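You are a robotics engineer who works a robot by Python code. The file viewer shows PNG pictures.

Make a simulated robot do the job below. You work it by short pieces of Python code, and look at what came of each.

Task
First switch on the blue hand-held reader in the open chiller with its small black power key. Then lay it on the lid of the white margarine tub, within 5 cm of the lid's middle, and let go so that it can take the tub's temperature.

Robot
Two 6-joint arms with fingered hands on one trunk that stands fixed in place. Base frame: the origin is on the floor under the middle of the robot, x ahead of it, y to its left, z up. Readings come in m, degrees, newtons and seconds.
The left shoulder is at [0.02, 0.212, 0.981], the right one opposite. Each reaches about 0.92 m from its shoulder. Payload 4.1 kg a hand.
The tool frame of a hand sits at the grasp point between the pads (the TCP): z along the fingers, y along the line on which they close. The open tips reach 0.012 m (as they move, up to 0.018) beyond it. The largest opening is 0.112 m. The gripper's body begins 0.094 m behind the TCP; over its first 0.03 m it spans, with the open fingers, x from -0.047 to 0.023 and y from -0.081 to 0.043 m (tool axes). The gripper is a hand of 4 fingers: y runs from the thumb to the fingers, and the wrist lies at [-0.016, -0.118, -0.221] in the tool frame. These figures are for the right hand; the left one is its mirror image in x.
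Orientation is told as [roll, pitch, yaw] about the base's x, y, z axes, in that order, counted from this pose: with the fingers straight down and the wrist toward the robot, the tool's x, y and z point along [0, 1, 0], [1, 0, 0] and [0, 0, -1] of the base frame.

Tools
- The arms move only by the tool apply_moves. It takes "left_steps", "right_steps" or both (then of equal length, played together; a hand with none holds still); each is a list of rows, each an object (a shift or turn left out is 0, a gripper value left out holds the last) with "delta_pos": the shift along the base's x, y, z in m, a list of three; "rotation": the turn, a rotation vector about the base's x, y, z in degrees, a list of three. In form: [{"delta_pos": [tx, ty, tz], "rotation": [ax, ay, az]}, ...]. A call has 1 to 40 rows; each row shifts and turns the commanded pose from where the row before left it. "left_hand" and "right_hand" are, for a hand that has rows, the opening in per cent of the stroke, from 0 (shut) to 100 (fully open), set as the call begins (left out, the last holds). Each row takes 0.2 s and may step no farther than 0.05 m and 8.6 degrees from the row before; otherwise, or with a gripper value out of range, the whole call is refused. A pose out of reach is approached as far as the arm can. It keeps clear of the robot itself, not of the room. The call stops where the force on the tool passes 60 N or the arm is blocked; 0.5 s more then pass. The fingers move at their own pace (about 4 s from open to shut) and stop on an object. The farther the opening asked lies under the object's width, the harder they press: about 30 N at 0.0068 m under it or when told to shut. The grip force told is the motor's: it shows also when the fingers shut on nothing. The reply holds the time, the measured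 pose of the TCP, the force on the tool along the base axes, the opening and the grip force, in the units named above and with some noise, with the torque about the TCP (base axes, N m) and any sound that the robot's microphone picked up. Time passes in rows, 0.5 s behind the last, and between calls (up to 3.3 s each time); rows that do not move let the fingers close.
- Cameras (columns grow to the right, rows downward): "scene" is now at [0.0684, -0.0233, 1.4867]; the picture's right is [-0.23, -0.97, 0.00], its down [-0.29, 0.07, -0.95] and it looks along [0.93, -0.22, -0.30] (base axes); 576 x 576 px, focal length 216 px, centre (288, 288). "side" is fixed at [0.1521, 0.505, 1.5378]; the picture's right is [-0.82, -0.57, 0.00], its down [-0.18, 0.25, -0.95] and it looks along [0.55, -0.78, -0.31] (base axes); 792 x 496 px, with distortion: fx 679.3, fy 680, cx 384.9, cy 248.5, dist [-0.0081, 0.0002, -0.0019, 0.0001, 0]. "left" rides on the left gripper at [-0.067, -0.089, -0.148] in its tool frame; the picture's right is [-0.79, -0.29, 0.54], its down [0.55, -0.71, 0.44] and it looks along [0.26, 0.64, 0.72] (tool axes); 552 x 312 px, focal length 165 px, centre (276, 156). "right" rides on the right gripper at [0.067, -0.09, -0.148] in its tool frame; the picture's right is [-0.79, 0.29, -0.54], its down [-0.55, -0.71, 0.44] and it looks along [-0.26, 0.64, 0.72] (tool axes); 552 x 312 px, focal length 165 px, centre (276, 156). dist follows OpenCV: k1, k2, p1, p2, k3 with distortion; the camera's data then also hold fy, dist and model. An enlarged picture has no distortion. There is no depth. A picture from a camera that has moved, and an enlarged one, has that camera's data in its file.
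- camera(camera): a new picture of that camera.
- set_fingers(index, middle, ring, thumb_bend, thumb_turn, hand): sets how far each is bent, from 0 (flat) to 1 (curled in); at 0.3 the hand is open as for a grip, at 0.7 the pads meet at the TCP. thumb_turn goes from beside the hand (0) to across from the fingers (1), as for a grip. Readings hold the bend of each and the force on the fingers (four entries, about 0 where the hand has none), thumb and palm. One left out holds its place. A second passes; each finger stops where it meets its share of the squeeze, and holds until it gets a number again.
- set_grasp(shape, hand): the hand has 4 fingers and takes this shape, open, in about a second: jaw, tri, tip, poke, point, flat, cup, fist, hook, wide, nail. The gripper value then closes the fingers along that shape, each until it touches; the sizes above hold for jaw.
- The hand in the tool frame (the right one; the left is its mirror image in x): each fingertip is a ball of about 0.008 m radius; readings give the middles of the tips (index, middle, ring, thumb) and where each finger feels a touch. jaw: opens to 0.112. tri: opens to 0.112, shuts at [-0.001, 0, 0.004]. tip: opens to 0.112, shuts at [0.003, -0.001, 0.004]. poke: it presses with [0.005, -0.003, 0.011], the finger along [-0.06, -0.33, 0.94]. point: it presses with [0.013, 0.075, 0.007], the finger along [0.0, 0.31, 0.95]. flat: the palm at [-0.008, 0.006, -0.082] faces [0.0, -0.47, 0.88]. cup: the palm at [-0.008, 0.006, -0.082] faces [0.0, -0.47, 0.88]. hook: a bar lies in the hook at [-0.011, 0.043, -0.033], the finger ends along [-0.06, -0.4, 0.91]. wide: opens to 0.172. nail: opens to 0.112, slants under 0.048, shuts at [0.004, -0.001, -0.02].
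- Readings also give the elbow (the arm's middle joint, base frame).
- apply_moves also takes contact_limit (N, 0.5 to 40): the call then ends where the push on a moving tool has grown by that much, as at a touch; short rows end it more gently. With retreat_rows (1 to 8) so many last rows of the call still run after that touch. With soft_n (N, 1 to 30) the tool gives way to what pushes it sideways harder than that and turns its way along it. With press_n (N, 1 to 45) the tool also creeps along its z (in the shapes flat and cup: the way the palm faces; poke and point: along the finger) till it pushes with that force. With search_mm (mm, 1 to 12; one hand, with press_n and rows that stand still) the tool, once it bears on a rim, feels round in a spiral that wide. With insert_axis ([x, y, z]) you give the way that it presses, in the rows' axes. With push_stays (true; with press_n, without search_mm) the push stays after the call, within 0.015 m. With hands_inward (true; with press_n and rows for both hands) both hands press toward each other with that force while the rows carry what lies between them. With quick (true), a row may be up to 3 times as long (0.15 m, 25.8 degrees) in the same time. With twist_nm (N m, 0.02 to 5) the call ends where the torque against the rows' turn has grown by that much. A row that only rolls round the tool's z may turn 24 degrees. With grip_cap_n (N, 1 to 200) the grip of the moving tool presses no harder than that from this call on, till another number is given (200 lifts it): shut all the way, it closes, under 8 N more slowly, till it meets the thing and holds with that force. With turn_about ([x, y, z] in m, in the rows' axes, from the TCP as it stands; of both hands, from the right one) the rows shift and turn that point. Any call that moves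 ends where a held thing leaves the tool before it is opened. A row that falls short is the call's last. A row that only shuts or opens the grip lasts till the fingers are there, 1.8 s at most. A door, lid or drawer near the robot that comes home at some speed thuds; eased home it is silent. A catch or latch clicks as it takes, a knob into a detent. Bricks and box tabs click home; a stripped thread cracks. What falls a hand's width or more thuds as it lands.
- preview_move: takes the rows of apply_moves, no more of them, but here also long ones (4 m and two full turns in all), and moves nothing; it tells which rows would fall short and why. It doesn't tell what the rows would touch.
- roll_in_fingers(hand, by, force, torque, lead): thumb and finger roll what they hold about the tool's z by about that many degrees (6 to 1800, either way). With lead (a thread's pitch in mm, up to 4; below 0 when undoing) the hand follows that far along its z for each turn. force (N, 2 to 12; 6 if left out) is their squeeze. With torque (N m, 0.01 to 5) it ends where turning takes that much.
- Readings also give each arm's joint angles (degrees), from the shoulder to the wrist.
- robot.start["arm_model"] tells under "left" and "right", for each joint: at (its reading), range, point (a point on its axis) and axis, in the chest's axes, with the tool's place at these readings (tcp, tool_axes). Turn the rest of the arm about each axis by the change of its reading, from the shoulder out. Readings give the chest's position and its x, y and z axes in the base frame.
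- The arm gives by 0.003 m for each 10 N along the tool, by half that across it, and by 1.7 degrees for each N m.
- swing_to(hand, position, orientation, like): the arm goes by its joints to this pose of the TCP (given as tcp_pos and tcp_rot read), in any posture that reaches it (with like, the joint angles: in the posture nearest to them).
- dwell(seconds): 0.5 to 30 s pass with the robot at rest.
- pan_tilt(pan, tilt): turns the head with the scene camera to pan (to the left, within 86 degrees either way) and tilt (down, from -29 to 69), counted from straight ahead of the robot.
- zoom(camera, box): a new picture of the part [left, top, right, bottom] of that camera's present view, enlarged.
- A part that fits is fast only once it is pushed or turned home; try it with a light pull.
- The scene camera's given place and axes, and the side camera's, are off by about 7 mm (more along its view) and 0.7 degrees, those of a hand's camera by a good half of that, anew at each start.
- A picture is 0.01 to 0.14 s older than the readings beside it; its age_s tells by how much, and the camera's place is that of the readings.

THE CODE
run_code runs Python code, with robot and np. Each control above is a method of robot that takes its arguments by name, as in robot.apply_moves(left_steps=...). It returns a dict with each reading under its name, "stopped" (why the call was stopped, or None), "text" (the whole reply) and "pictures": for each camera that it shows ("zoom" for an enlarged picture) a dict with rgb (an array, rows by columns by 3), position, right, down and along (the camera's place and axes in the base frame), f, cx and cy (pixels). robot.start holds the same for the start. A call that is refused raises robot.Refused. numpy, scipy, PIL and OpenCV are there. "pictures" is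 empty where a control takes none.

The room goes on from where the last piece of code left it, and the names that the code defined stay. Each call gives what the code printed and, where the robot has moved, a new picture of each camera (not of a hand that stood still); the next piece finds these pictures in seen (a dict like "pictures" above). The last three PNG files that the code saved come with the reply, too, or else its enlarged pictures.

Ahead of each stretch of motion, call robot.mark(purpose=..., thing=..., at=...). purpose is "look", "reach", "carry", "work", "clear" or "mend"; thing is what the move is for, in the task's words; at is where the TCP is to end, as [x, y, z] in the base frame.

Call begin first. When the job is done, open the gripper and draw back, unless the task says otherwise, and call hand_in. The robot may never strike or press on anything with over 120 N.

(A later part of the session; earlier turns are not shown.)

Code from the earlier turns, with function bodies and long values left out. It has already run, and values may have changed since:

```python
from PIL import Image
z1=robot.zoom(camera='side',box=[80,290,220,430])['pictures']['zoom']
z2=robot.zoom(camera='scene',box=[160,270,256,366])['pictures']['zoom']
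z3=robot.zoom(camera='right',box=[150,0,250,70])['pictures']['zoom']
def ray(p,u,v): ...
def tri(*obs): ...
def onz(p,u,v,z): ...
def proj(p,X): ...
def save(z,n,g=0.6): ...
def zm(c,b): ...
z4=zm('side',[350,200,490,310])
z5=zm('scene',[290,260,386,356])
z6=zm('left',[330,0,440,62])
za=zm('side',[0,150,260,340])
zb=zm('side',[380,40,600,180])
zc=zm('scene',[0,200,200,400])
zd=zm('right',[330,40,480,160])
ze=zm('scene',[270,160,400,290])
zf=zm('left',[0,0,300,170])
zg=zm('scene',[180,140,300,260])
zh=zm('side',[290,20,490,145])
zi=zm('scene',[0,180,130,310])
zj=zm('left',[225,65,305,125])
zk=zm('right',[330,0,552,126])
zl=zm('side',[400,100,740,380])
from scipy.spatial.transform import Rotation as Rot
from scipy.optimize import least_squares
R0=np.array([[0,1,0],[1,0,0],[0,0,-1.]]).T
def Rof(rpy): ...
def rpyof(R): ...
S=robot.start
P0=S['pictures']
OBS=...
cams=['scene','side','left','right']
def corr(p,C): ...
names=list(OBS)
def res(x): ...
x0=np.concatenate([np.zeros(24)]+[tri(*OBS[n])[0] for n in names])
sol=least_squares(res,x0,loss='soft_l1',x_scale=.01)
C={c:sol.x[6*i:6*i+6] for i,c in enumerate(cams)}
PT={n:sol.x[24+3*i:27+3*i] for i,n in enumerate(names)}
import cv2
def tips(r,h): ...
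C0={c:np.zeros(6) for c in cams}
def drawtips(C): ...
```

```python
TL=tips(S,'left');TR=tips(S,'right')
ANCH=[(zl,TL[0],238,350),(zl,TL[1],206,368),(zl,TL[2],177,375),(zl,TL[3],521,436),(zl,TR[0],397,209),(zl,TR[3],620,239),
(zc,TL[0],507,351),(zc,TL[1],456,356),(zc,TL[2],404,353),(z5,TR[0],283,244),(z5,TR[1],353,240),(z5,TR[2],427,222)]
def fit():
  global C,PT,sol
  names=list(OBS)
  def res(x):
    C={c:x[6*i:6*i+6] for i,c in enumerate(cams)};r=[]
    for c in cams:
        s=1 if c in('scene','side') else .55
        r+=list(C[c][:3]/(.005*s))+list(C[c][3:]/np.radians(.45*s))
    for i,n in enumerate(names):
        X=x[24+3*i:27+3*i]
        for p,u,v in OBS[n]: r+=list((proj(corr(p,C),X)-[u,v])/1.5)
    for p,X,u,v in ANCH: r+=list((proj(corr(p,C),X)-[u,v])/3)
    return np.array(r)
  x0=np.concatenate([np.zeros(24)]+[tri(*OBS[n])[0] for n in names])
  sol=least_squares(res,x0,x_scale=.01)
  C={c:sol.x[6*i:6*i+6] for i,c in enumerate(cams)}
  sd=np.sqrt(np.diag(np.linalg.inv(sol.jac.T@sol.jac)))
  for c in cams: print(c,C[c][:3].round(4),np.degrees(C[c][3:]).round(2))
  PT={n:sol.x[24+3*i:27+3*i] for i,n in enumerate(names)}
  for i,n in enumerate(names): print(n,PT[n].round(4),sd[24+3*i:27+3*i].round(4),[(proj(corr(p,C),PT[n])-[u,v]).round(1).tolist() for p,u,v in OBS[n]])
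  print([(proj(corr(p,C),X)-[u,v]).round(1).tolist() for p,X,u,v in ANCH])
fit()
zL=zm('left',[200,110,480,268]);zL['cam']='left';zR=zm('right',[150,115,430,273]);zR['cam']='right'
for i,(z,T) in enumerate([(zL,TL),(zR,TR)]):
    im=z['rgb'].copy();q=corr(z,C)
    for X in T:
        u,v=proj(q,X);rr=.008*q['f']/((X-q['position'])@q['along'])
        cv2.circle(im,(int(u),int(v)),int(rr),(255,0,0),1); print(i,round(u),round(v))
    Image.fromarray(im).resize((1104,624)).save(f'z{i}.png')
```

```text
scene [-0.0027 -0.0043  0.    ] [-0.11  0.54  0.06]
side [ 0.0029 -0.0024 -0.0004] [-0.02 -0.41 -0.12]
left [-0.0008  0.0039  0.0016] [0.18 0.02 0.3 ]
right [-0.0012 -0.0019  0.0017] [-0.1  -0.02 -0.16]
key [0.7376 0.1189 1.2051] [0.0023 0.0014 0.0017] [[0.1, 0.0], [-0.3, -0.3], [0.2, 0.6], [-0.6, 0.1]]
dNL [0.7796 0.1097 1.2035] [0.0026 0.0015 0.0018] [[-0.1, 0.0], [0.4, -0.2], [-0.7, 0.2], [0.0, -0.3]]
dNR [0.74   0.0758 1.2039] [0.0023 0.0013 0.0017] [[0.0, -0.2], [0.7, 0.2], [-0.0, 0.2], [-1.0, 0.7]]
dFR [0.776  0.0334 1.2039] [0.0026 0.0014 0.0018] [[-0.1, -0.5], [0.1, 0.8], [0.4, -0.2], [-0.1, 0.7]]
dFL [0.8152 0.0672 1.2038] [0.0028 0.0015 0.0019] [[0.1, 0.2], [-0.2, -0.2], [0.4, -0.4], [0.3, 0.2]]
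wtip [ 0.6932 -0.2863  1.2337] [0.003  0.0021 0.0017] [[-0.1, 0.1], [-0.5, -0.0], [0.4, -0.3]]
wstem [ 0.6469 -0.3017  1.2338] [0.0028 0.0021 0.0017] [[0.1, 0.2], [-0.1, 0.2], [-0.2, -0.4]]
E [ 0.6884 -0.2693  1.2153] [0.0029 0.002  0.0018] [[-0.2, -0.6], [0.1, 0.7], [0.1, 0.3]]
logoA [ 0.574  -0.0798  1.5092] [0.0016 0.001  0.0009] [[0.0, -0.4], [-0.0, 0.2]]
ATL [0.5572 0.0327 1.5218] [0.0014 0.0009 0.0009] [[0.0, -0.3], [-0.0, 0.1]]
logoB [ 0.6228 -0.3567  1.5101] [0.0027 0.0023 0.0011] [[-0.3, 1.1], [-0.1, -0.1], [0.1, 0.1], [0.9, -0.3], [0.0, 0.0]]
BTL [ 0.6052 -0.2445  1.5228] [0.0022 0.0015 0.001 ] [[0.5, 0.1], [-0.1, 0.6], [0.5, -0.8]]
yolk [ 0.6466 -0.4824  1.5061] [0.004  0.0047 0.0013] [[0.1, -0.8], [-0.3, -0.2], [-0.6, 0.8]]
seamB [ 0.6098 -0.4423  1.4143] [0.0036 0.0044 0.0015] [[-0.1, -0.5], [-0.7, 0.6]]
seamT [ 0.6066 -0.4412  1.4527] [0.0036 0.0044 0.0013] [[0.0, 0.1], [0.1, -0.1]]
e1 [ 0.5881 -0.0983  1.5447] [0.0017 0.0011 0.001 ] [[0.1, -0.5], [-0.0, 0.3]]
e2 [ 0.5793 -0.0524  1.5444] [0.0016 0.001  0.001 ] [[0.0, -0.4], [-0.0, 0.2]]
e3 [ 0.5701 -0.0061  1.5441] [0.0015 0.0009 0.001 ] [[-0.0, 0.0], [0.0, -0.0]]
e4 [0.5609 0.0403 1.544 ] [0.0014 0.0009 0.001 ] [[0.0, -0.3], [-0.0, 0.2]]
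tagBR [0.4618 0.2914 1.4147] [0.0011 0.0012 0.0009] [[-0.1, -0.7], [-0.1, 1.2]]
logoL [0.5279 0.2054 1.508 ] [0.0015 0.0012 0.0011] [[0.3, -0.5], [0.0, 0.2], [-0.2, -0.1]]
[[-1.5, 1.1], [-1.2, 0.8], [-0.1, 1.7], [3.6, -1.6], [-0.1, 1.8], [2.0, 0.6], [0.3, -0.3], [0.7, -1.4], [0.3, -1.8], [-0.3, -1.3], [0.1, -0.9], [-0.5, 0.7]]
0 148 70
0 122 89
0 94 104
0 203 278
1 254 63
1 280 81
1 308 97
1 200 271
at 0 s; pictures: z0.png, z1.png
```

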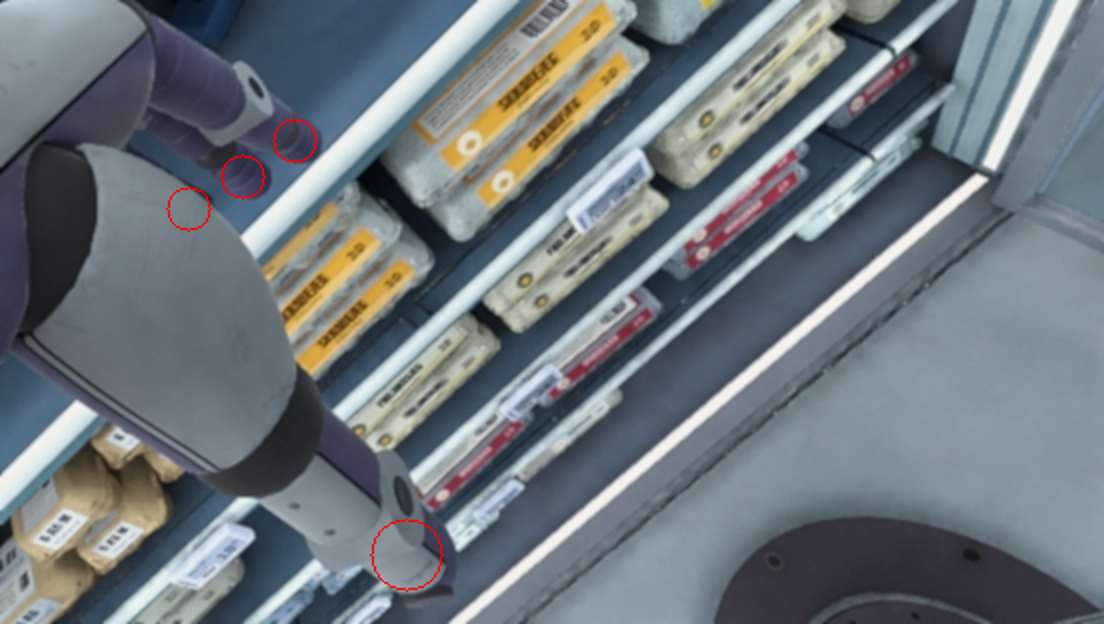

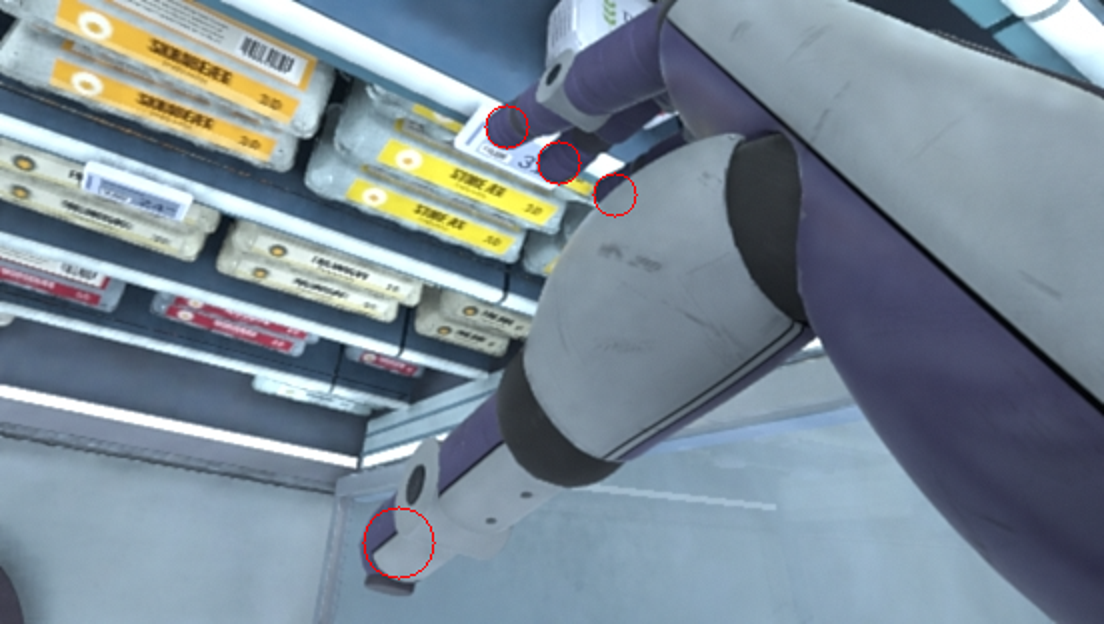

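```python
c=lambda z:corr(z,C)
print('upper lip bottom')
for z,u,v in [(zg,0,565),(zg,575,530),(ze,0,407),(ze,330,387),(zi,70,390),(za,445,283),(za,791,146),(zb,0,450),(zb,505,249)]:
    print(onz(c(z),u,v,1.414))
print('upper white top')
for z,u,v in [(zg,0,464),(zg,575,448),(za,420,119),(za,791,14),(zb,0,310),(zb,505,166)]:
    print(onz(c(z),u,v,1.4535))
print('reader bottom',tri((c(z1),457,400),(c(z2),165,335),(c(z3),130,135)))
print('bumper bottom',tri((c(z2),394,247),(c(z3),363,214),(c(z1),544,196)))
print('tub bottom',tri((c(z4),428,417),(c(z5),222,364),(c(z6),232,162)))
print('tag',tri((c(z5),248,475),(c(z6),356,252)))
zs=1.177
print('shelf front')
for z,u,v in [(z2,60,572),(z2,575,457),(z5,0,469),(z5,490,358),(zc,20,572),(P0['side'],270,493),(z6,210,298),(z6,500,10)]:
    print(onz(c(z),u,v,zs))
print('shelf back')
for z,u,v in [(z2,105,152),(z2,575,95),(z5,0,128),(z5,240,105),(z3,551,170),(z3,330,10)]:
    print(onz(c(z),u,v,zs))
print('green carton',onz(c(zc),105,405,zs),onz(c(zc),30,445,zs),onz(c(zc),127,355,zs+.035))
def ortho(z,x0,x1,y0,y1,h,s=2500,g=.6):
    q=c(z) if 'cam' in z else z
    xs=np.arange(x1,x0,-1/s);ys=np.arange(y1,y0,-1/s)
    X,Y=np.meshgrid(xs,ys,indexing='ij');Pn=np.stack([X,Y,np.full_like(X,h)],-1).reshape(-1,3)
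    uv=proj(q,Pn).reshape(len(xs),len(ys),2).astype(np.float32)
    im=cv2.remap(z['rgb'],uv[...,0],uv[...,1],cv2.INTER_LINEAR)
    im=(255*(im/255.)**g).astype(np.uint8)
    for x in np.arange(np.ceil(x0*50)/50,x1,.02):
        r=int((x1-x)*s);cv2.line(im,(0,r),(im.shape[1],r),(255,255,0),1);cv2.putText(im,f'{x:.2f}',(0,r-2),0,.35,(255,0,0))
    for y in np.arange(np.ceil(y0*50)/50,y1,.02):
        r=int((y1-y)*s);cv2.line(im,(r,0),(r,im.shape[0]),(255,255,0),1);cv2.putText(im,f'{y:.2f}',(r+1,10),0,.35,(255,0,0))
    return im
Image.fromarray(np.hstack([ortho(z,.66,.86,-.02,.19,1.2035) for z in(z1,z2,z3)])).save('z0.png')
Image.fromarray(np.hstack([ortho(z,.58,.76,-.44,-.23,1.2337,g=1.5) for z in(z4,z5)])).save('z1.png')
```

```text
upper lip bottom
[0.5045 0.0767 1.414 ]
[ 0.5494 -0.1704  1.414 ]
[ 0.5416 -0.0994  1.414 ]
[ 0.5783 -0.2986  1.414 ]
[0.4624 0.2917 1.414 ]
[0.4828 0.2748 1.414 ]
[0.5062 0.139  1.414 ]
[ 0.5364 -0.0319  1.414 ]
[ 0.6323 -0.5778  1.414 ]
upper white top
[0.4915 0.0684 1.4535]
[ 0.5359 -0.1656  1.4535]
[0.4753 0.2814 1.4535]
[0.4998 0.1429 1.4535]
[ 0.5298 -0.0231  1.4535]
[ 0.6267 -0.5602  1.4535]
reader bottom (array([0.6899, 0.1291, 1.1811]), [0.0008, 0.0005, 0.0009])
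bumper bottom (array([0.7783, 0.0238, 1.1795]), [0.0008, 0.001, 0.0004])
tub bottom (array([ 0.6365, -0.2859,  1.1797]), [0.0023, 0.0043, 0.0064])
tag (array([ 0.5391, -0.262 ,  1.1727]), [0.0001, 0.0001])
shelf front
[0.5122 0.1317 1.177 ]
[ 0.5446 -0.0586  1.177 ]
[ 0.5622 -0.1519  1.177 ]
[ 0.6119 -0.433   1.177 ]
[0.478  0.3895 1.177 ]
[0.5059 0.1695 1.177 ]
[ 0.5723 -0.2142  1.177 ]
[ 0.6031 -0.39    1.177 ]
shelf back
[0.9921 0.224  1.177 ]
[ 1.053  -0.1053  1.177 ]
[ 1.0916 -0.282   1.177 ]
[ 1.1164 -0.5121  1.177 ]
[ 1.0504 -0.0405  1.177 ]
[1.0032 0.1645 1.177 ]
green carton [0.6991 0.499  1.177 ] [0.6392 0.5076 1.177 ] [0.7284 0.4922 1.212 ]
at 0 s; pictures: z0.png, z1.png
```

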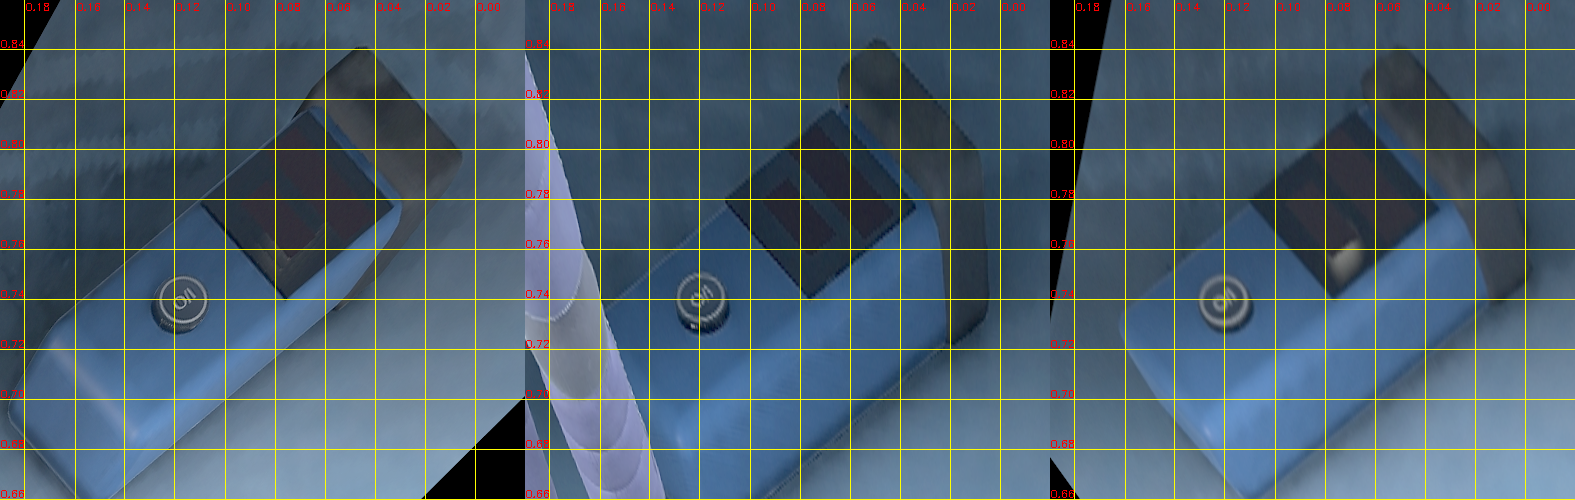

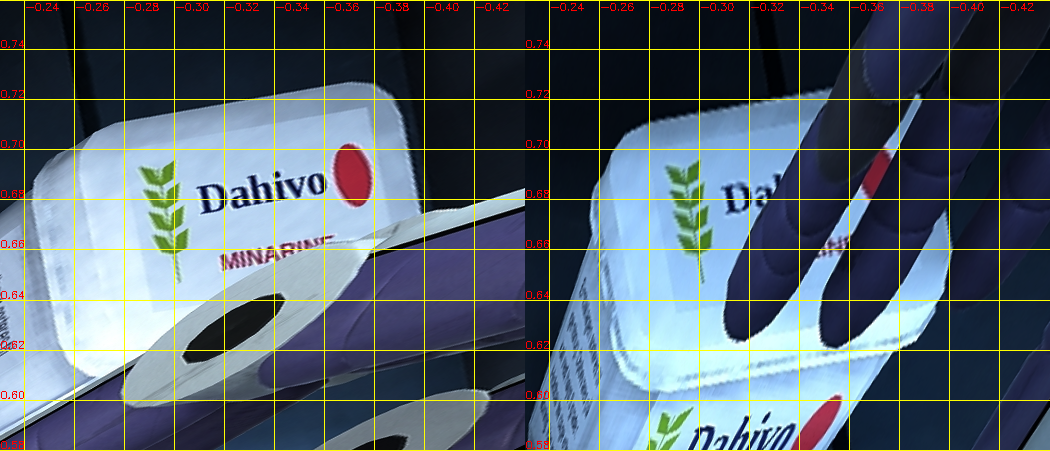

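```python
AM=S['arm_model'];CH=np.array(S['chest position'])
def fk(h,q):
    m=AM[h];R=np.eye(3);t=np.zeros(3);pts=[];axs=[];Ts=[]
    for i in range(7):
        p=np.array(m['point'][i]);a=np.array(m['axis'][i])
        pts.append(R@p+t+CH);axs.append(R@a)
        if np.linalg.norm(a)>0:
            Ri=Rot.from_rotvec(a/np.linalg.norm(a)*np.radians(q[i]-m['at'][i])).as_matrix()
            t=t+R@(p-Ri@p);R=R@Ri
        Ts.append((R.copy(),t.copy()))
    return R@np.array(m['tcp'])+t+CH,R@np.array(m['tool_axes']).T,np.array(pts),np.array(axs)
IDX=[0,1,3,4,5,6]
def ik(h,p,R,q0):
    rg=np.array(AM[h]['range'])[IDX]
    def f(x):
        q=np.zeros(7);q[IDX]=x;pp,RR,_,_=fk(h,q)
        return np.r_[(pp-p)*1000,np.degrees(Rot.from_matrix(RR@R.T).as_rotvec())*3]
    s=least_squares(f,np.clip(np.array(q0)[IDX],rg[:,0]+.01,rg[:,1]-.01),bounds=(rg[:,0],rg[:,1]))
    q=np.zeros(7);q[IDX]=s.x;return q,np.linalg.norm(s.fun)
q=np.array(AM['right']['at'])
for e in(2,5,10,15,20,30,40,65):
    q[3]=e;_,_,pts,_=fk('right',q);print(e,np.linalg.norm(pts[5]-pts[1]).round(4))
zs1=zm('scene',[320,0,576,256]);zs1['cam']='scene'
zs2=zm('scene',[0,60,200,260]);zs2['cam']='scene'
def circ(im,q,X,r,col=(255,0,0)):
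    d=X-q['position'];L=np.linalg.norm(d);d/=L
    a=np.cross(d,[0,0,1.]);a/=np.linalg.norm(a);b=np.cross(d,a);th=np.linspace(0,2*np.pi,40)
    s=r/L;P=q['position']+d*np.sqrt(1-s*s)+s*(np.outer(np.cos(th),a)+np.outer(np.sin(th),b))
    if ((P-q['position'])@q['along']).min()>0.05: cv2.polylines(im,[proj(q,P).astype(np.int32)],True,col,1)
for i,(z,h) in enumerate([(zs1,'right'),(zs2,'left'),(P0['side'],'left')]):
    im=(255*(z['rgb']/255.)**.7).astype(np.uint8);qq=c(z)
    p,R,pts,axs=fk(h,AM[h]['at'])
    circ(im,qq,pts[5],.045);circ(im,qq,pts[6],.036,(0,255,0));
    for s in(.06,.12,.2): circ(im,qq,pts[5]-axs[4]*s*(1 if h=='right' else -1),.045,(255,255,0))
    circ(im,qq,p+R@np.array([.067*(1 if h=='right' else -1),-.09,-.148]),.02,(0,255,255))
    Image.fromarray(im).save(f'z{i}.png')
```

```text
2 0.658
5 0.6607
10 0.6641
15 0.6663
20 0.6672
30 0.6654
40 0.6586
65 0.6203
at 0 s; pictures: z0.png, z1.png, z2.png
```

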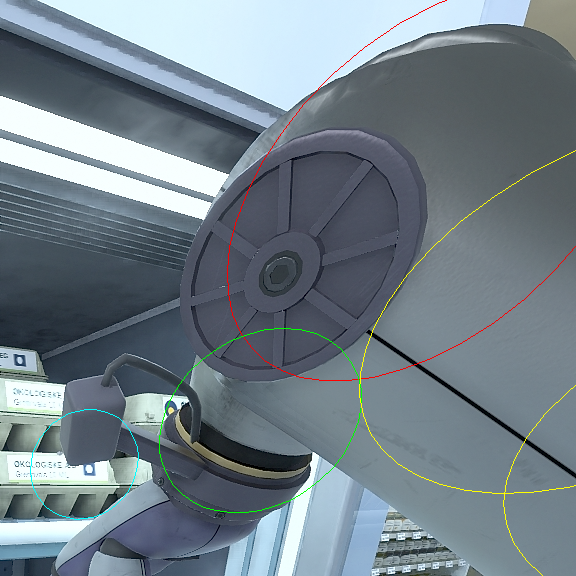

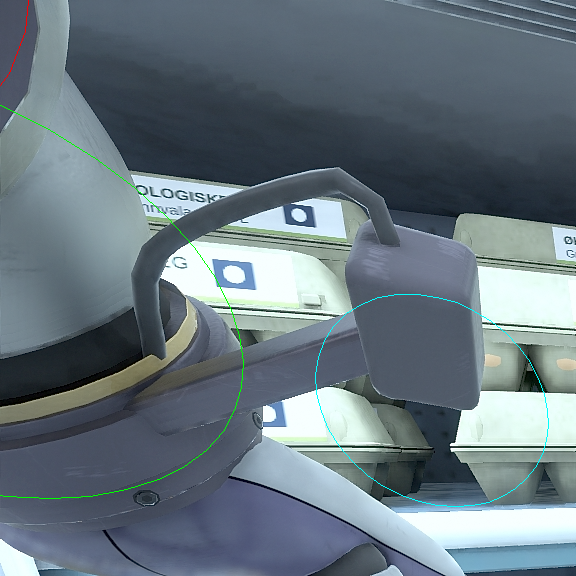

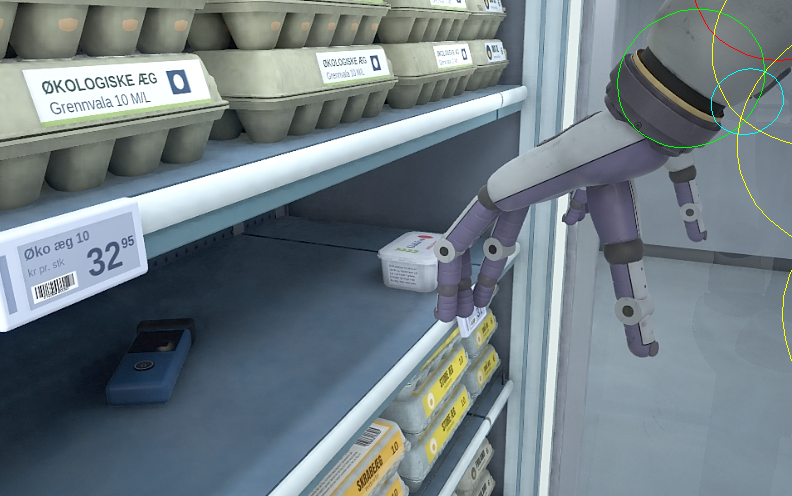

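```python
# hand joints from the side picture (left hand), in tool frame
pL=np.array(S['left_tcp_pos']);RL=Rof(S['left_tcp_rot'])
def ontool(z,u,v,x):
    o,d=ray(c(z),u,v);o=RL.T@(o-pL);d=RL.T@d;return (o+d*(x-o[0])/d[0]).round(4)
for n,a in dict(knuckle=(250,172,.034),pip=(172,268,.045),dip=(178,337,.034),tbase=(462,165,0),tmcp=(490,270,0),tip_=(497,375,.013),nail=(545,442,0),nailb=(543,456,0)).items(): print(n,ontool(zl,*a))
ZS=1.179;nS=np.array([np.cos(np.radians(10)),np.sin(np.radians(10)),0]);tS=np.array([-nS[1],nS[0],0]);D0=.524
def boxd(P,lo,hi):
    Q=np.c_[P@nS-D0,P@tS,P[:,2]];d=np.maximum(lo-Q,Q-hi)
    return np.linalg.norm(np.maximum(d,0),axis=1)+np.minimum(d.max(1),0)
TUB=np.array([.672,-.333,1.2337]);tn,tt=TUB@nS-D0,TUB@tS
BOX={'upper':([0,-.68,1.412],[.5,1,1.7]),'ubump':([-.016,-.68,1.427],[.5,1,1.455]),'lower':([-.016,-.68,1.139],[.5,1,ZS]),'below':([-.03,-.68,0],[.5,1,1.15]),
 'tub':([tn-.05,tt-.07,ZS],[tn+.05,tt+.07,TUB[2]]),'wall':([-.2,-.8,0],[.5,-.675,2]),'tag':([-.04,-.42,1.14],[0,-.32,1.195])}
def spheres(h,q):
    p,R,pts,axs=fk(h,q);m=1 if h=='right' else -1
    L=[('wrist',pts[5],.056),('flange',pts[6],.04),('w2',(pts[5]+pts[6])/2,.044)]
    for s in(.05,.1,.15,.2,.25): L.append(('fore',pts[5]-axs[4]*s*m,.055+.05*s))
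    L.append(('elbow',pts[3],.07))
    for n,x,r in [('cam',[.07,-.098,-.157],.022),('cable',[.052,-.10,-.185],.01),('base',[-.016,-.055,-.137],.036),('palm',[.008,-.01,-.105],.018),('palm',[-.034,-.01,-.105],.018),('kn',[.012,.036,-.078],.013),('kn',[-.036,.034,-.078],.013),('thb',[0,-.04,-.075],.02)]:
        L.append((n,p+R@(np.array(x)*[m,1,1]),r))
    return [l[0] for l in L],np.array([l[1] for l in L]),np.array([l[2] for l in L])
_,LP,Lr=spheres('left',AM['left']['at']);LP=np.vstack([LP,TL,TL+[0,0,.035]]);Lr=np.r_[Lr,[.012]*4,[.016]*4]
def clear(q,h='right'):
    N,P,r=spheres(h,q);out={}
    for k,(lo,hi) in BOX.items():
        d=boxd(P,np.array(lo),np.array(hi))-r;out[k]=(round(float(d.min()),3),N[d.argmin()])
    d=(np.linalg.norm(P[:,None]-LP[None],axis=2)-Lr[None]).min(1)-r;out['left']=(round(float(d.min()),3),N[d.argmin()])
    return dict(sorted(out.items(),key=lambda kv:kv[1][0])[:3])
qS=np.array(AM['right']['at']);SH=np.array([.0206,-.2121,.9805]);WT=np.array([-.016,-.118,-.221])
def chk(p,rpy,q0=qS,tag=''):
    R=Rof(rpy);q,e=ik('right',np.array(p),R,q0);w=p+R@WT
    print(tag,np.round(p,3),np.round(rpy,1),'reach',np.linalg.norm(w-SH).round(3),'e',round(e,1),q.round(0),clear(q));return q
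K=PT['key']
for pit in(-36,-40,-44):
    chk(K+[0,-.005,.01],[0,pit,21],tag='press');chk(K+[0,-.005,.025],[0,pit,21],tag='hover')
for yaw in(20,26,32):
  for pit in(-30,-34,-38):
    R=Rof([0,pit,yaw]);chk(np.array([.808,.115,1.19])-R@[-.011,.055,.006],[0,pit,yaw],tag='rake')
for ro,pit in((30,-10),(34,-11),(37,-12)):
  for yaw in(-15,-25,-35): chk(TUB+[-.008,0,.032],[ro,pit,yaw],tag='place')
  for yaw in(5,15): chk(np.array([.63,.02,1.203]),[ro,pit,yaw],tag='pick')
```

```text
knuckle [ 0.034   0.0337 -0.0881]
pip [ 0.045   0.0596 -0.0491]
dip [ 0.034   0.0633 -0.0167]
tbase [ 0.     -0.0319 -0.0935]
tmcp [ 0.     -0.0454 -0.0572]
tip_ [ 0.013 -0.056 -0.024]
nail [ 0.     -0.0712  0.0023]
nailb [ 0.     -0.0711  0.0079]
press [0.738 0.114 1.215] [  0 -36  21] reach 0.659 e 0.0 [-37.  54.   0.  42. -50.  28.  36.] {'upper': (0.031, 'wrist'), 'ubump': (0.046, 'wrist'), 'lower': (0.053, 'thb')}
hover [0.738 0.114 1.23 ] [  0 -36  21] reach 0.667 e 0.1 [-38.  61.   0.  22. -37.  38.  21.] {'upper': (0.016, 'wrist'), 'ubump': (0.031, 'wrist'), 'left': (0.061, 'fore')}
press [0.738 0.114 1.215] [  0 -40  21] reach 0.644 e 0.0 [-34.  49.   0.  58. -79.  18.  64.] {'upper': (0.047, 'wrist'), 'lower': (0.048, 'thb'), 'ubump': (0.061, 'fore')}
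hover [0.738 0.114 1.23 ] [  0 -40  21] reach 0.652 e 0.0 [-36.  50.   0.  51. -66.  21.  51.] {'upper': (0.032, 'wrist'), 'ubump': (0.047, 'wrist'), 'left': (0.061, 'fore')}
press [0.738 0.114 1.215] [  0 -44  21] reach 0.631 e 0.0 [ -30.   47.    0.   64. -111.   14.   96.] {'lower': (0.042, 'thb'), 'left': (0.059, 'fore'), 'upper': (0.064, 'wrist')}
hover [0.738 0.114 1.23 ] [  0 -44  21] reach 0.639 e 0.0 [-32.  47.   0.  61. -99.  15.  84.] {'upper': (0.049, 'wrist'), 'lower': (0.057, 'thb'), 'left': (0.058, 'fore')}
rake [0.757 0.108 1.168] [  0 -30  20] reach 0.67 e 2.6 [-36.  65.   0.  22. -36.  40.  20.] {'lower': (0.012, 'thb'), 'below': (0.041, 'thb'), 'upper': (0.059, 'wrist')}
rake [0.758 0.109 1.164] [  0 -34  20] reach 0.656 e 0.0 [-34.  56.   0.  47. -57.  24.  43.] {'lower': (0.005, 'thb'), 'below': (0.034, 'thb'), 'upper': (0.073, 'fore')}
rake [0.76  0.109 1.161] [  0 -38  20] reach 0.642 e 0.0 [-30.  52.   0.  60. -90.  15.  76.] {'lower': (-0.004, 'thb'), 'below': (0.025, 'thb'), 'left': (0.08, 'fore')}
rake [0.758 0.103 1.168] [  0 -30  26] reach 0.671 e 4.5 [-34.  64.   0.  19. -24.  40.   7.] {'lower': (0.011, 'thb'), 'below': (0.04, 'thb'), 'upper': (0.061, 'wrist')}
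rake [0.759 0.103 1.164] [  0 -34  26] reach 0.656 e 0.0 [-33.  57.   0.  39. -33.  25.  17.] {'lower': (0.005, 'thb'), 'below': (0.034, 'thb'), 'upper': (0.074, 'wrist')}
rake [0.761 0.104 1.161] [  0 -38  26] reach 0.643 e 0.0 [-30.  52.   0.  58. -70.  10.  54.] {'lower': (-0.004, 'thb'), 'below': (0.025, 'thb'), 'upper': (0.085, 'fore')}
rake [0.759 0.097 1.168] [  0 -30  32] reach 0.676 e 8.5 [-32.  64.   0.  16. -13.  41.  -6.] {'lower': (0.009, 'thb'), 'below': (0.038, 'thb'), 'upper': (0.066, 'wrist')}
rake [0.761 0.098 1.164] [  0 -34  32] reach 0.661 e 0.0 [-31.  63.   0.  20. -11.  36.  -7.] {'lower': (0.005, 'thb'), 'below': (0.034, 'thb'), 'upper': (0.074, 'wrist')}
rake [0.762 0.099 1.161] [  0 -38  32] reach 0.648 e 7.5 [-24.  50.   0.  62. -97.  -1.  78.] {'lower': (-0.009, 'thb'), 'below': (0.02, 'thb'), 'upper': (0.091, 'fore')}
place [ 0.664 -0.333  1.266] [ 30 -10 -15] reach 0.677 e 9.3 [-3. 38.  0. 14. -4. 73. 16.] {'ubump': (0.024, 'cam'), 'upper': (0.03, 'base'), 'tub': (0.067, 'thb')}
place [ 0.664 -0.333  1.266] [ 30 -10 -25] reach 0.66 e 0.0 [ -7.  34.   0.  26. -15.  67.  28.] {'ubump': (0.005, 'cam'), 'upper': (0.02, 'cam'), 'tub': (0.071, 'thb')}
place [ 0.664 -0.333  1.266] [ 30 -10 -35] reach 0.648 e 0.0 [-10.  27.   0.  45. -30.  56.  47.] {'ubump': (-0.005, 'cam'), 'upper': (0.008, 'cam'), 'tub': (0.071, 'thb')}
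pick [0.63  0.02  1.203] [ 30 -10   5] reach 0.616 e 0.0 [-32.  33.   0.  60. -13.  43.  32.] {'upper': (0.02, 'wrist'), 'ubump': (0.021, 'wrist'), 'lower': (0.061, 'thb')}
pick [0.63  0.02  1.203] [ 30 -10  15] reach 0.633 e 0.0 [-29.  38.   0.  46.   1.  53.  14.] {'upper': (0.005, 'wrist'), 'ubump': (0.011, 'wrist'), 'lower': (0.061, 'thb')}
place [ 0.664 -0.333  1.266] [ 34 -11 -15] reach 0.67 e 5.9 [-1. 38.  0. 13.  1. 73. 15.] {'ubump': (0.028, 'cam'), 'upper': (0.034, 'base'), 'tub': (0.066, 'thb')}
place [ 0.664 -0.333  1.266] [ 34 -11 -25] reach 0.651 e 0.0 [ -5.  29.   0.  36. -11.  58.  28.] {'ubump': (0.015, 'cam'), 'upper': (0.028, 'cam'), 'tub': (0.069, 'thb')}
place [ 0.664 -0.333  1.266] [ 34 -11 -35] reach 0.637 e 0.0 [ -8.  24.   0.  52. -28.  49.  48.] {'ubump': (0.006, 'cam'), 'upper': (0.018, 'cam'), 'tub': (0.069, 'thb')}
pick [0.63  0.02  1.203] [ 34 -11   5] reach 0.607 e 0.0 [-30.  32.   0.  62.  -8.  39.  30.] {'upper': (0.03, 'wrist'), 'ubump': (0.032, 'wrist'), 'lower': (0.057, 'thb')}
pick [0.63  0.02  1.203] [ 34 -11  15] reach 0.626 e 0.0 [-27.  37.   0.  48.   7.  51.  11.] {'upper': (0.015, 'wrist'), 'ubump': (0.022, 'wrist'), 'lower': (0.057, 'thb')}
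place [ 0.664 -0.333  1.266] [ 37 -12 -15] reach 0.665 e 2.8 [ 0. 39.  0. 12.  5. 73. 15.] {'ubump': (0.031, 'cam'), 'upper': (0.037, 'base'), 'tub': (0.064, 'thb')}
place [ 0.664 -0.333  1.266] [ 37 -12 -25] reach 0.644 e 0.0 [-4. 26.  0. 42. -7. 53. 28.] {'ubump': (0.023, 'cam'), 'upper': (0.035, 'cam'), 'tub': (0.066, 'kn')}
place [ 0.664 -0.333  1.266] [ 37 -12 -35] reach 0.628 e 0.0 [ -7.  21.   0.  57. -26.  43.  49.] {'ubump': (0.014, 'cam'), 'upper': (0.026, 'cam'), 'tub': (0.066, 'kn')}
pick [0.63  0.02  1.203] [ 37 -12   5] reach 0.599 e 0.0 [-29.  31.   0.  64.  -3.  36.  27.] {'upper': (0.038, 'wrist'), 'ubump': (0.041, 'wrist'), 'lower': (0.054, 'thb')}
pick [0.63  0.02  1.203] [ 37 -12  15] reach 0.621 e 0.0 [-26.  36.   0.  50.  12.  49.   8.] {'upper': (0.024, 'wrist'), 'ubump': (0.032, 'wrist'), 'lower': (0.054, 'thb')}
at 0 s; pictures: none, as the robot has not moved
```

```python
robot.mark(purpose='reach',thing='black power key of the blue reader',at=[.735,.114,1.228])
r=robot.set_grasp(shape='poke',hand='right');print(r['text'])
T=np.array(r['right_fingertips'])
for ro in(0,-8,-15):
  for pit in(-34,-39):
    R=Rof([ro,pit,20]);print(ro,pit,((T-T[0])@R.T).round(4).tolist())
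a=zm('side',[520,90,760,270]);b=zm('scene',[310,200,460,350]);d=zm('right',[200,80,480,280])
save(a,'z0.png',.8);save(b,'z1.png',.8);save(d,'z2.png',.8)
```

```text
t: 1.6
left_tcp_pos: [0.3113, 0.0794, 1.348]
left_tcp_rot: [-0.1, 0.0, -3.5]
left_wrist_force: [-0.4, -0.4, 0.1]
left_ft_torque: [-0.02, -0.05, 0.03]
left_width: 0.1115
left_finger_force: 0.0
left_shape: jaw
left_bend: [0.3, 0.3, 0.3, 0.3, 0.97]
left_finger forces: [0.0, 0.0, 0.0, 0.1, 0.0, 0.0]
left_fingertips: [[-0.0121, 0.0631, 0.0039], [0.0116, 0.0642, 0.0046], [0.034, 0.0634, 0.0004], [0.0, -0.0639, 0.0015]]
left_joint angles: [-67.9, 10.0, 0.0, 63.3, -41.5, 102.4, 46.8]
left_elbow: [0.0591, 0.2463, 1.3477]
right_tcp_pos: [0.335, -0.2066, 1.348]
right_tcp_rot: [-0.1, 0.0, -3.5]
right_wrist_force: [-0.3, -0.3, -1.1]
right_ft_torque: [-0.03, 0.0, 0.02]
right_width: 0.0
right_finger_force: 0.1
right_shape: poke
right_bend: [0.7, 0.88, 0.89, 1.0, 0.94]
right_finger forces: [0.1, 0.1, 0.1, 0.0, 0.0, 0.0]
right_fingertips: [[0.0058, 0.0055, 0.0053], [-0.0108, -0.014, -0.0299], [-0.028, -0.0173, -0.0355], [0.0117, 0.0018, -0.0433]]
right_joint angles: [-55.0, 1.8, 0.0, 65.2, -43.1, 101.7, 38.1]
right_elbow: [0.0464, -0.302, 1.3431]
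chest position: [0.0006, -0.0002, 0.9805]
chest axes: [[1.0, 0.0, 0.0], [0.0, 1.0, 0.0], [0.0, 0.0, 1.0]]
head pan, tilt: [-13.4, 17.6]
0 -34 [[0.0, 0.0, 0.0], [-0.028, -0.0279, 0.0183], [-0.0276, -0.046, 0.0211], [-0.0304, -0.0048, 0.0382]]
0 -39 [[0.0, 0.0, 0.0], [-0.0294, -0.0284, 0.0151], [-0.0292, -0.0466, 0.0174], [-0.0335, -0.0059, 0.0354]]
-8 -34 [[0.0, 0.0, 0.0], [-0.0308, -0.0235, 0.0199], [-0.032, -0.0412, 0.0246], [-0.0321, 0.0017, 0.0371]]
-8 -39 [[0.0, 0.0, 0.0], [-0.0323, -0.024, 0.0166], [-0.0338, -0.0419, 0.0207], [-0.035, 0.0007, 0.0344]]
-15 -34 [[0.0, 0.0, 0.0], [-0.0329, -0.0194, 0.0208], [-0.0355, -0.0364, 0.0272], [-0.033, 0.0074, 0.0356]]
-15 -39 [[0.0, 0.0, 0.0], [-0.0345, -0.0199, 0.0175], [-0.0376, -0.0372, 0.0231], [-0.0358, 0.0064, 0.033]]
at 2 s; pictures: scene, right, side, z0.png, z1.png, z2.png
```

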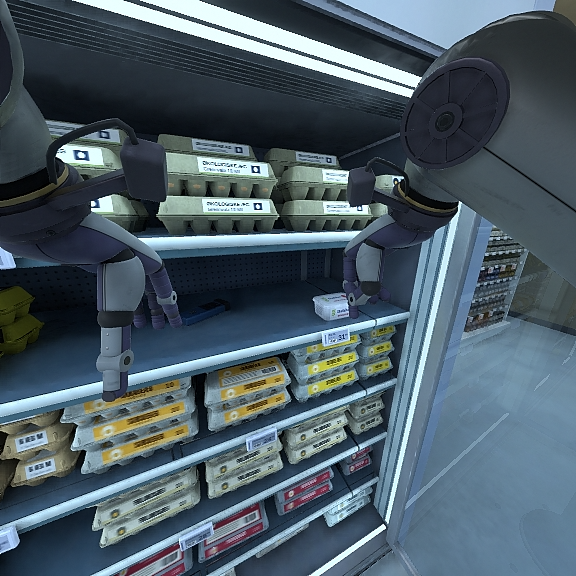

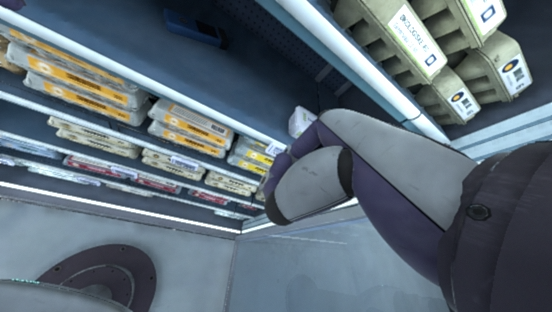

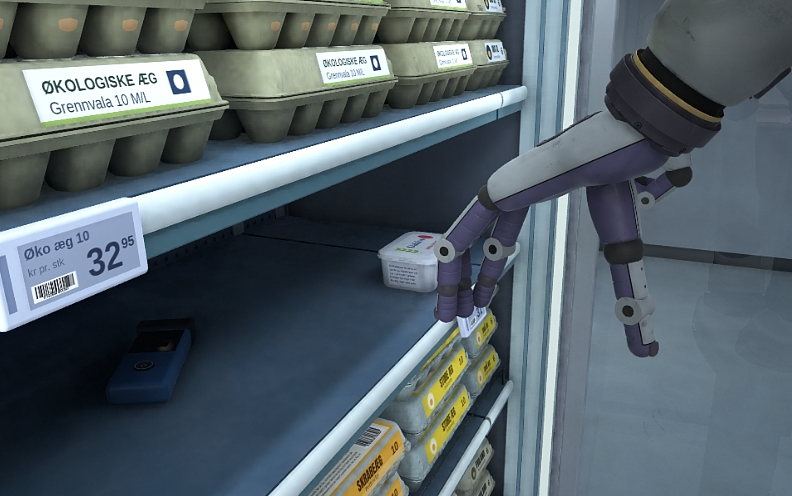

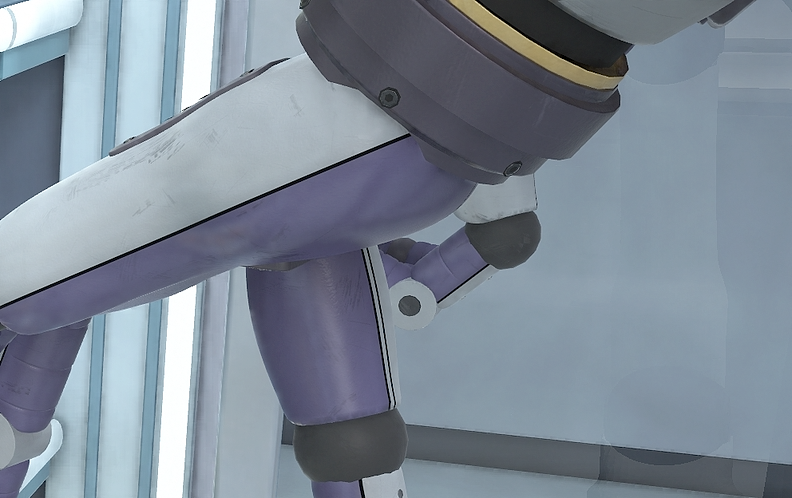

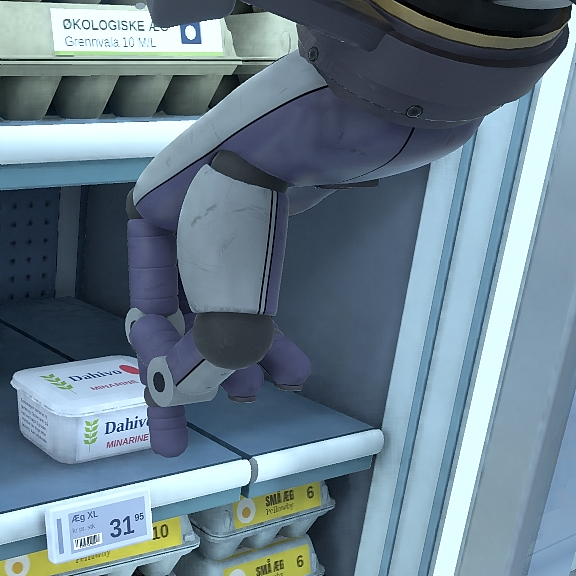

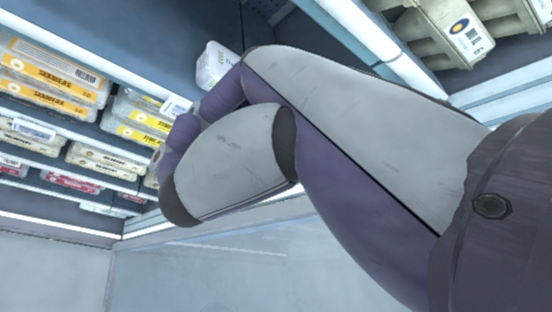

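```python
from scipy.interpolate import CubicSpline,PchipInterpolator
cur=dict(p=np.array([.3351,-.2066,1.348]),rpy=np.array([-.1,0,-3.5]),q=np.array(r['right_joint angles']))
def path(wps,n,ease=True):
    W=np.array([np.r_[cur['p'],cur['rpy']]]+[np.r_[p,o] for p,o in wps],float)
    d=np.r_[0,np.cumsum(np.hypot(np.linalg.norm(np.diff(W[:,:3],axis=0),axis=1),.003*np.linalg.norm(np.diff(W[:,3:],axis=0),axis=1)))]
    f=PchipInterpolator(d/d[-1],W);s=np.linspace(0,1,n+1)
    if ease: s=.75*(3*s**2-2*s**3)+.25*s
    return f(s)
def rows(Pth):
    return [dict(delta_pos=(b[:3]-a[:3]).round(5).tolist(),rotation=np.degrees(Rot.from_matrix(Rof(b[3:])@Rof(a[3:]).T).as_rotvec()).round(3).tolist()) for a,b in zip(Pth[:-1],Pth[1:])]
def vet(Pth,step=2):
    q=cur['q']
    for i in sorted(set(list(range(step,len(Pth),step))+[len(Pth)-1])): q=chk(Pth[i,:3],Pth[i,3:],q,str(i))
    rw=rows(Pth);print('max',max(np.linalg.norm(x['delta_pos']) for x in rw),max(np.linalg.norm(x['rotation']) for x in rw))
    print(robot.preview_move(right_steps=rw)['text'])
def show(r):
    print('\n'.join(l for l in r['text'].split('\n') if not l.startswith(('left_','chest','head'))))
def sync(r): cur.update(p=np.array(r['right_tcp_pos']),rpy=np.array(r['right_tcp_rot']),q=np.array(r['right_joint angles']))
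def go(Pth,extra=[],**k):
    r=robot.apply_moves(right_steps=rows(Pth)+extra,**k);show(r)
    if r['stopped'] or 'contact_limit' in k: sync(r)
    else: cur.update(p=Pth[-1,:3],rpy=Pth[-1,3:],q=np.array(r['right_joint angles']))
    return r
oP=[-2,-38,20];ball=np.array([.0058,.0045,.005])
pH=K+[0,0,.008+.012]-Rof(oP)@ball
Pth=path([([.47,-.11,1.272],[0,-21,7]),([.61,.01,1.243],[-1,-34,16]),(pH,oP)],22)
vet(Pth)
```

```text
2 [ 0.35  -0.197  1.337] [-0.1 -2.8 -2.2] reach 0.606 e 0.0 [-54.   0.   0.  72. -44.  95.  40.] {'left': (0.1, 'cam'), 'ubump': (0.151, 'kn'), 'upper': (0.167, 'kn')}
4 [ 0.376 -0.179  1.319] [-0.  -7.4 -0.1] reach 0.582 e 0.0 [-53.  -2.   0.  81. -45.  84.  42.] {'left': (0.097, 'cam'), 'ubump': (0.131, 'kn'), 'upper': (0.145, 'kn')}
6 [ 0.412 -0.154  1.297] [ -0.  -13.2   2.7] reach 0.555 e 0.0 [-50.  -2.   0.  91. -49.  70.  46.] {'left': (0.104, 'cam'), 'ubump': (0.106, 'kn'), 'upper': (0.117, 'kn')}
8 [ 0.455 -0.122  1.277] [ -0.  -19.1   5.9] reach 0.534 e 0.0 [-46.   0.   0.  98. -55.  56.  51.] {'ubump': (0.084, 'kn'), 'upper': (0.088, 'kn'), 'left': (0.108, 'cam')}
10 [ 0.502 -0.084  1.263] [ -0.1 -24.7   9.3] reach 0.527 e 0.0 [-42.   5.   0. 101. -63.  43.  58.] {'upper': (0.064, 'kn'), 'ubump': (0.07, 'kn'), 'left': (0.072, 'cam')}
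12 [ 0.552 -0.041  1.253] [ -0.5 -29.8  12.8] reach 0.533 e 0.0 [-39.  12.   0. 100. -76.  33.  68.] {'left': (0.037, 'cam'), 'upper': (0.061, 'kn'), 'ubump': (0.075, 'palm')}
14 [0.601 0.002 1.245] [ -0.9 -33.5  15.6] reach 0.552 e 0.0 [-36.  20.   0.  95. -87.  27.  77.] {'left': (0.029, 'cam'), 'upper': (0.062, 'base'), 'ubump': (0.069, 'base')}
16 [0.647 0.04  1.237] [ -1.3 -35.7  17.5] reach 0.581 e 0.0 [-35.  28.   0.  86. -90.  24.  78.] {'left': (0.051, 'wrist'), 'upper': (0.052, 'flange'), 'ubump': (0.059, 'w2')}
18 [0.686 0.073 1.232] [ -1.6 -37.1  18.8] reach 0.611 e 0.0 [-35.  37.   0.  74. -87.  22.  74.] {'upper': (0.039, 'wrist'), 'ubump': (0.044, 'wrist'), 'left': (0.052, 'fore')}
20 [0.716 0.097 1.228] [ -1.9 -37.8  19.6] reach 0.637 e 0.0 [-36.  45.   0.  62. -76.  23.  62.] {'upper': (0.029, 'wrist'), 'ubump': (0.04, 'wrist'), 'left': (0.054, 'fore')}
22 [0.733 0.111 1.226] [ -2. -38.  20.] reach 0.654 e 0.0 [-37.  51.   0.  50. -65.  26.  50.] {'upper': (0.028, 'wrist'), 'ubump': (0.043, 'wrist'), 'left': (0.051, 'fore')}
max 0.03353381875062845 3.3839813829275123
every row is in reach
right fingertips at the last pose, as now bent (base frame): [[0.737, 0.121, 1.225], [0.708, 0.093, 1.242], [0.707, 0.075, 1.245], [0.704, 0.117, 1.26]]
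at 2 s; pictures: scene, side
```

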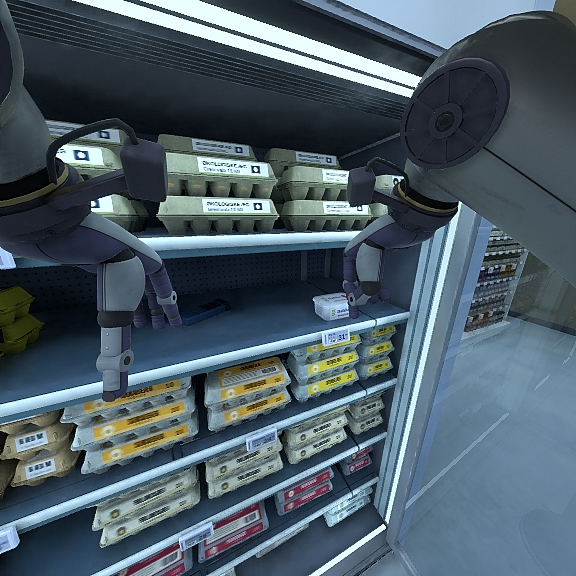

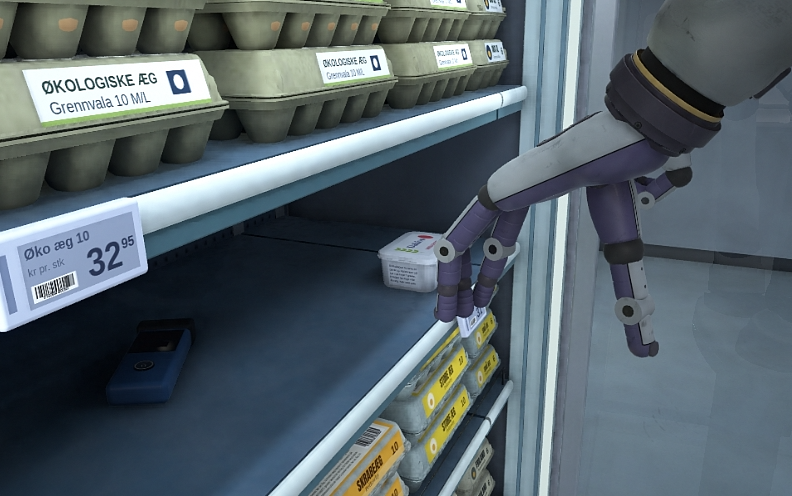

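```python
ball=np.array([.0065,.0055,.005]);pH=K+[0,0,.02]-Rof(oP)@ball
Pth=path([([.47,-.125,1.272],[0,-21,7]),([.615,-.005,1.243],[-1,-34,16]),(pH,oP)],22)
q=cur['q']
for i in range(10,23,2): q=chk(Pth[i,:3],Pth[i,3:],q)
robot.mark(purpose='reach',thing='black power key of the blue reader',at=pH.round(3).tolist())
r=go(Pth)
def look(r,boxes,extra=[],g=.6):
    out=[]
    for i,(cn,b) in enumerate(boxes):
        z=zm(cn,b);z['cam']=cn;out.append(z)
        im=(255*(z['rgb']/255.)**g).astype(np.uint8);q=c(z) if cn!='right' else z
        for X in tips(r,'right'): circ(im,q,X,.008)
        for X in extra: circ(im,q,np.array(X),.001,(255,255,0))
        Image.fromarray(im).save(f'z{i}.png')
    return out
print(tips(r,'right').round(4))
Z=look(r,[('side',[80,290,260,410]),('scene',[150,265,246,361]),('right',[200,110,360,200])])
```

```text
[ 0.509 -0.096  1.262] [ -0.1 -25.3   9.7] reach 0.525 e 0.0 [-40.   4.   0. 101. -63.  41.  57.] {'upper': (0.063, 'kn'), 'ubump': (0.07, 'kn'), 'left': (0.084, 'cam')}
 [ 0.56  -0.054  1.252] [ -0.5 -30.2  13.1] reach 0.533 e 0.0 [-37.  11.   0. 100. -75.  30.  67.] {'left': (0.052, 'cam'), 'upper': (0.062, 'kn'), 'ubump': (0.075, 'palm')}
 [ 0.609 -0.01   1.244] [ -1.  -33.7  15.7] reach 0.554 e 0.0 [-34.  20.   0.  94. -86.  25.  75.] {'left': (0.044, 'cam'), 'upper': (0.06, 'base'), 'ubump': (0.068, 'flange')}
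 [0.653 0.031 1.237] [ -1.3 -35.8  17.6] reach 0.582 e 0.0 [-34.  28.   0.  85. -90.  22.  77.] {'upper': (0.051, 'flange'), 'ubump': (0.058, 'wrist'), 'left': (0.063, 'wrist')}
 [0.69  0.067 1.231] [ -1.6 -37.2  18.9] reach 0.612 e 0.0 [-34.  37.   0.  74. -86.  22.  73.] {'upper': (0.038, 'wrist'), 'ubump': (0.043, 'wrist'), 'left': (0.06, 'fore')}
 [0.717 0.094 1.228] [ -1.9 -37.8  19.7] reach 0.637 e 0.0 [-35.  45.   0.  62. -76.  23.  62.] {'upper': (0.03, 'wrist'), 'ubump': (0.041, 'wrist'), 'left': (0.057, 'fore')}
 [0.733 0.11  1.226] [ -2. -38.  20.] reach 0.653 e 0.0 [-37.  50.   0.  51. -66.  25.  51.] {'upper': (0.029, 'wrist'), 'ubump': (0.043, 'wrist'), 'left': (0.051, 'fore')}
t: 6.5
right_tcp_pos: [0.7316, 0.1117, 1.2261]
right_tcp_rot: [-2.0, -37.8, 20.1]
right_wrist_force: [0.0, -0.4, 0.5]
right_ft_torque: [0.03, 0.02, -0.03]
right_width: 0.0
right_finger_force: 0.1
right_shape: poke
right_bend: [0.71, 0.91, 0.94, 1.0, 1.0]
right_finger forces: [0.1, 0.1, 0.0, 0.1, 0.0, 0.0]
right_fingertips: [[0.006, -0.0002, 0.0032], [-0.0104, -0.016, -0.0346], [-0.0264, -0.0207, -0.0447], [0.0074, -0.0047, -0.0445]]
right_joint angles: [-36.9, 50.7, 0.0, 50.4, -65.1, 25.6, 50.0]
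right_elbow: [0.2701, -0.1093, 1.2411]
right joints allow a turn about the tool's z of: [30.0, 0.0]
[[0.7314 0.1179 1.2233]
 [0.7028 0.0914 1.2439]
 [0.6985 0.0732 1.2494]
 [0.6996 0.1095 1.2582]]
at 6 s; pictures: scene, right, side, z0.png, z1.png, z2.png
```

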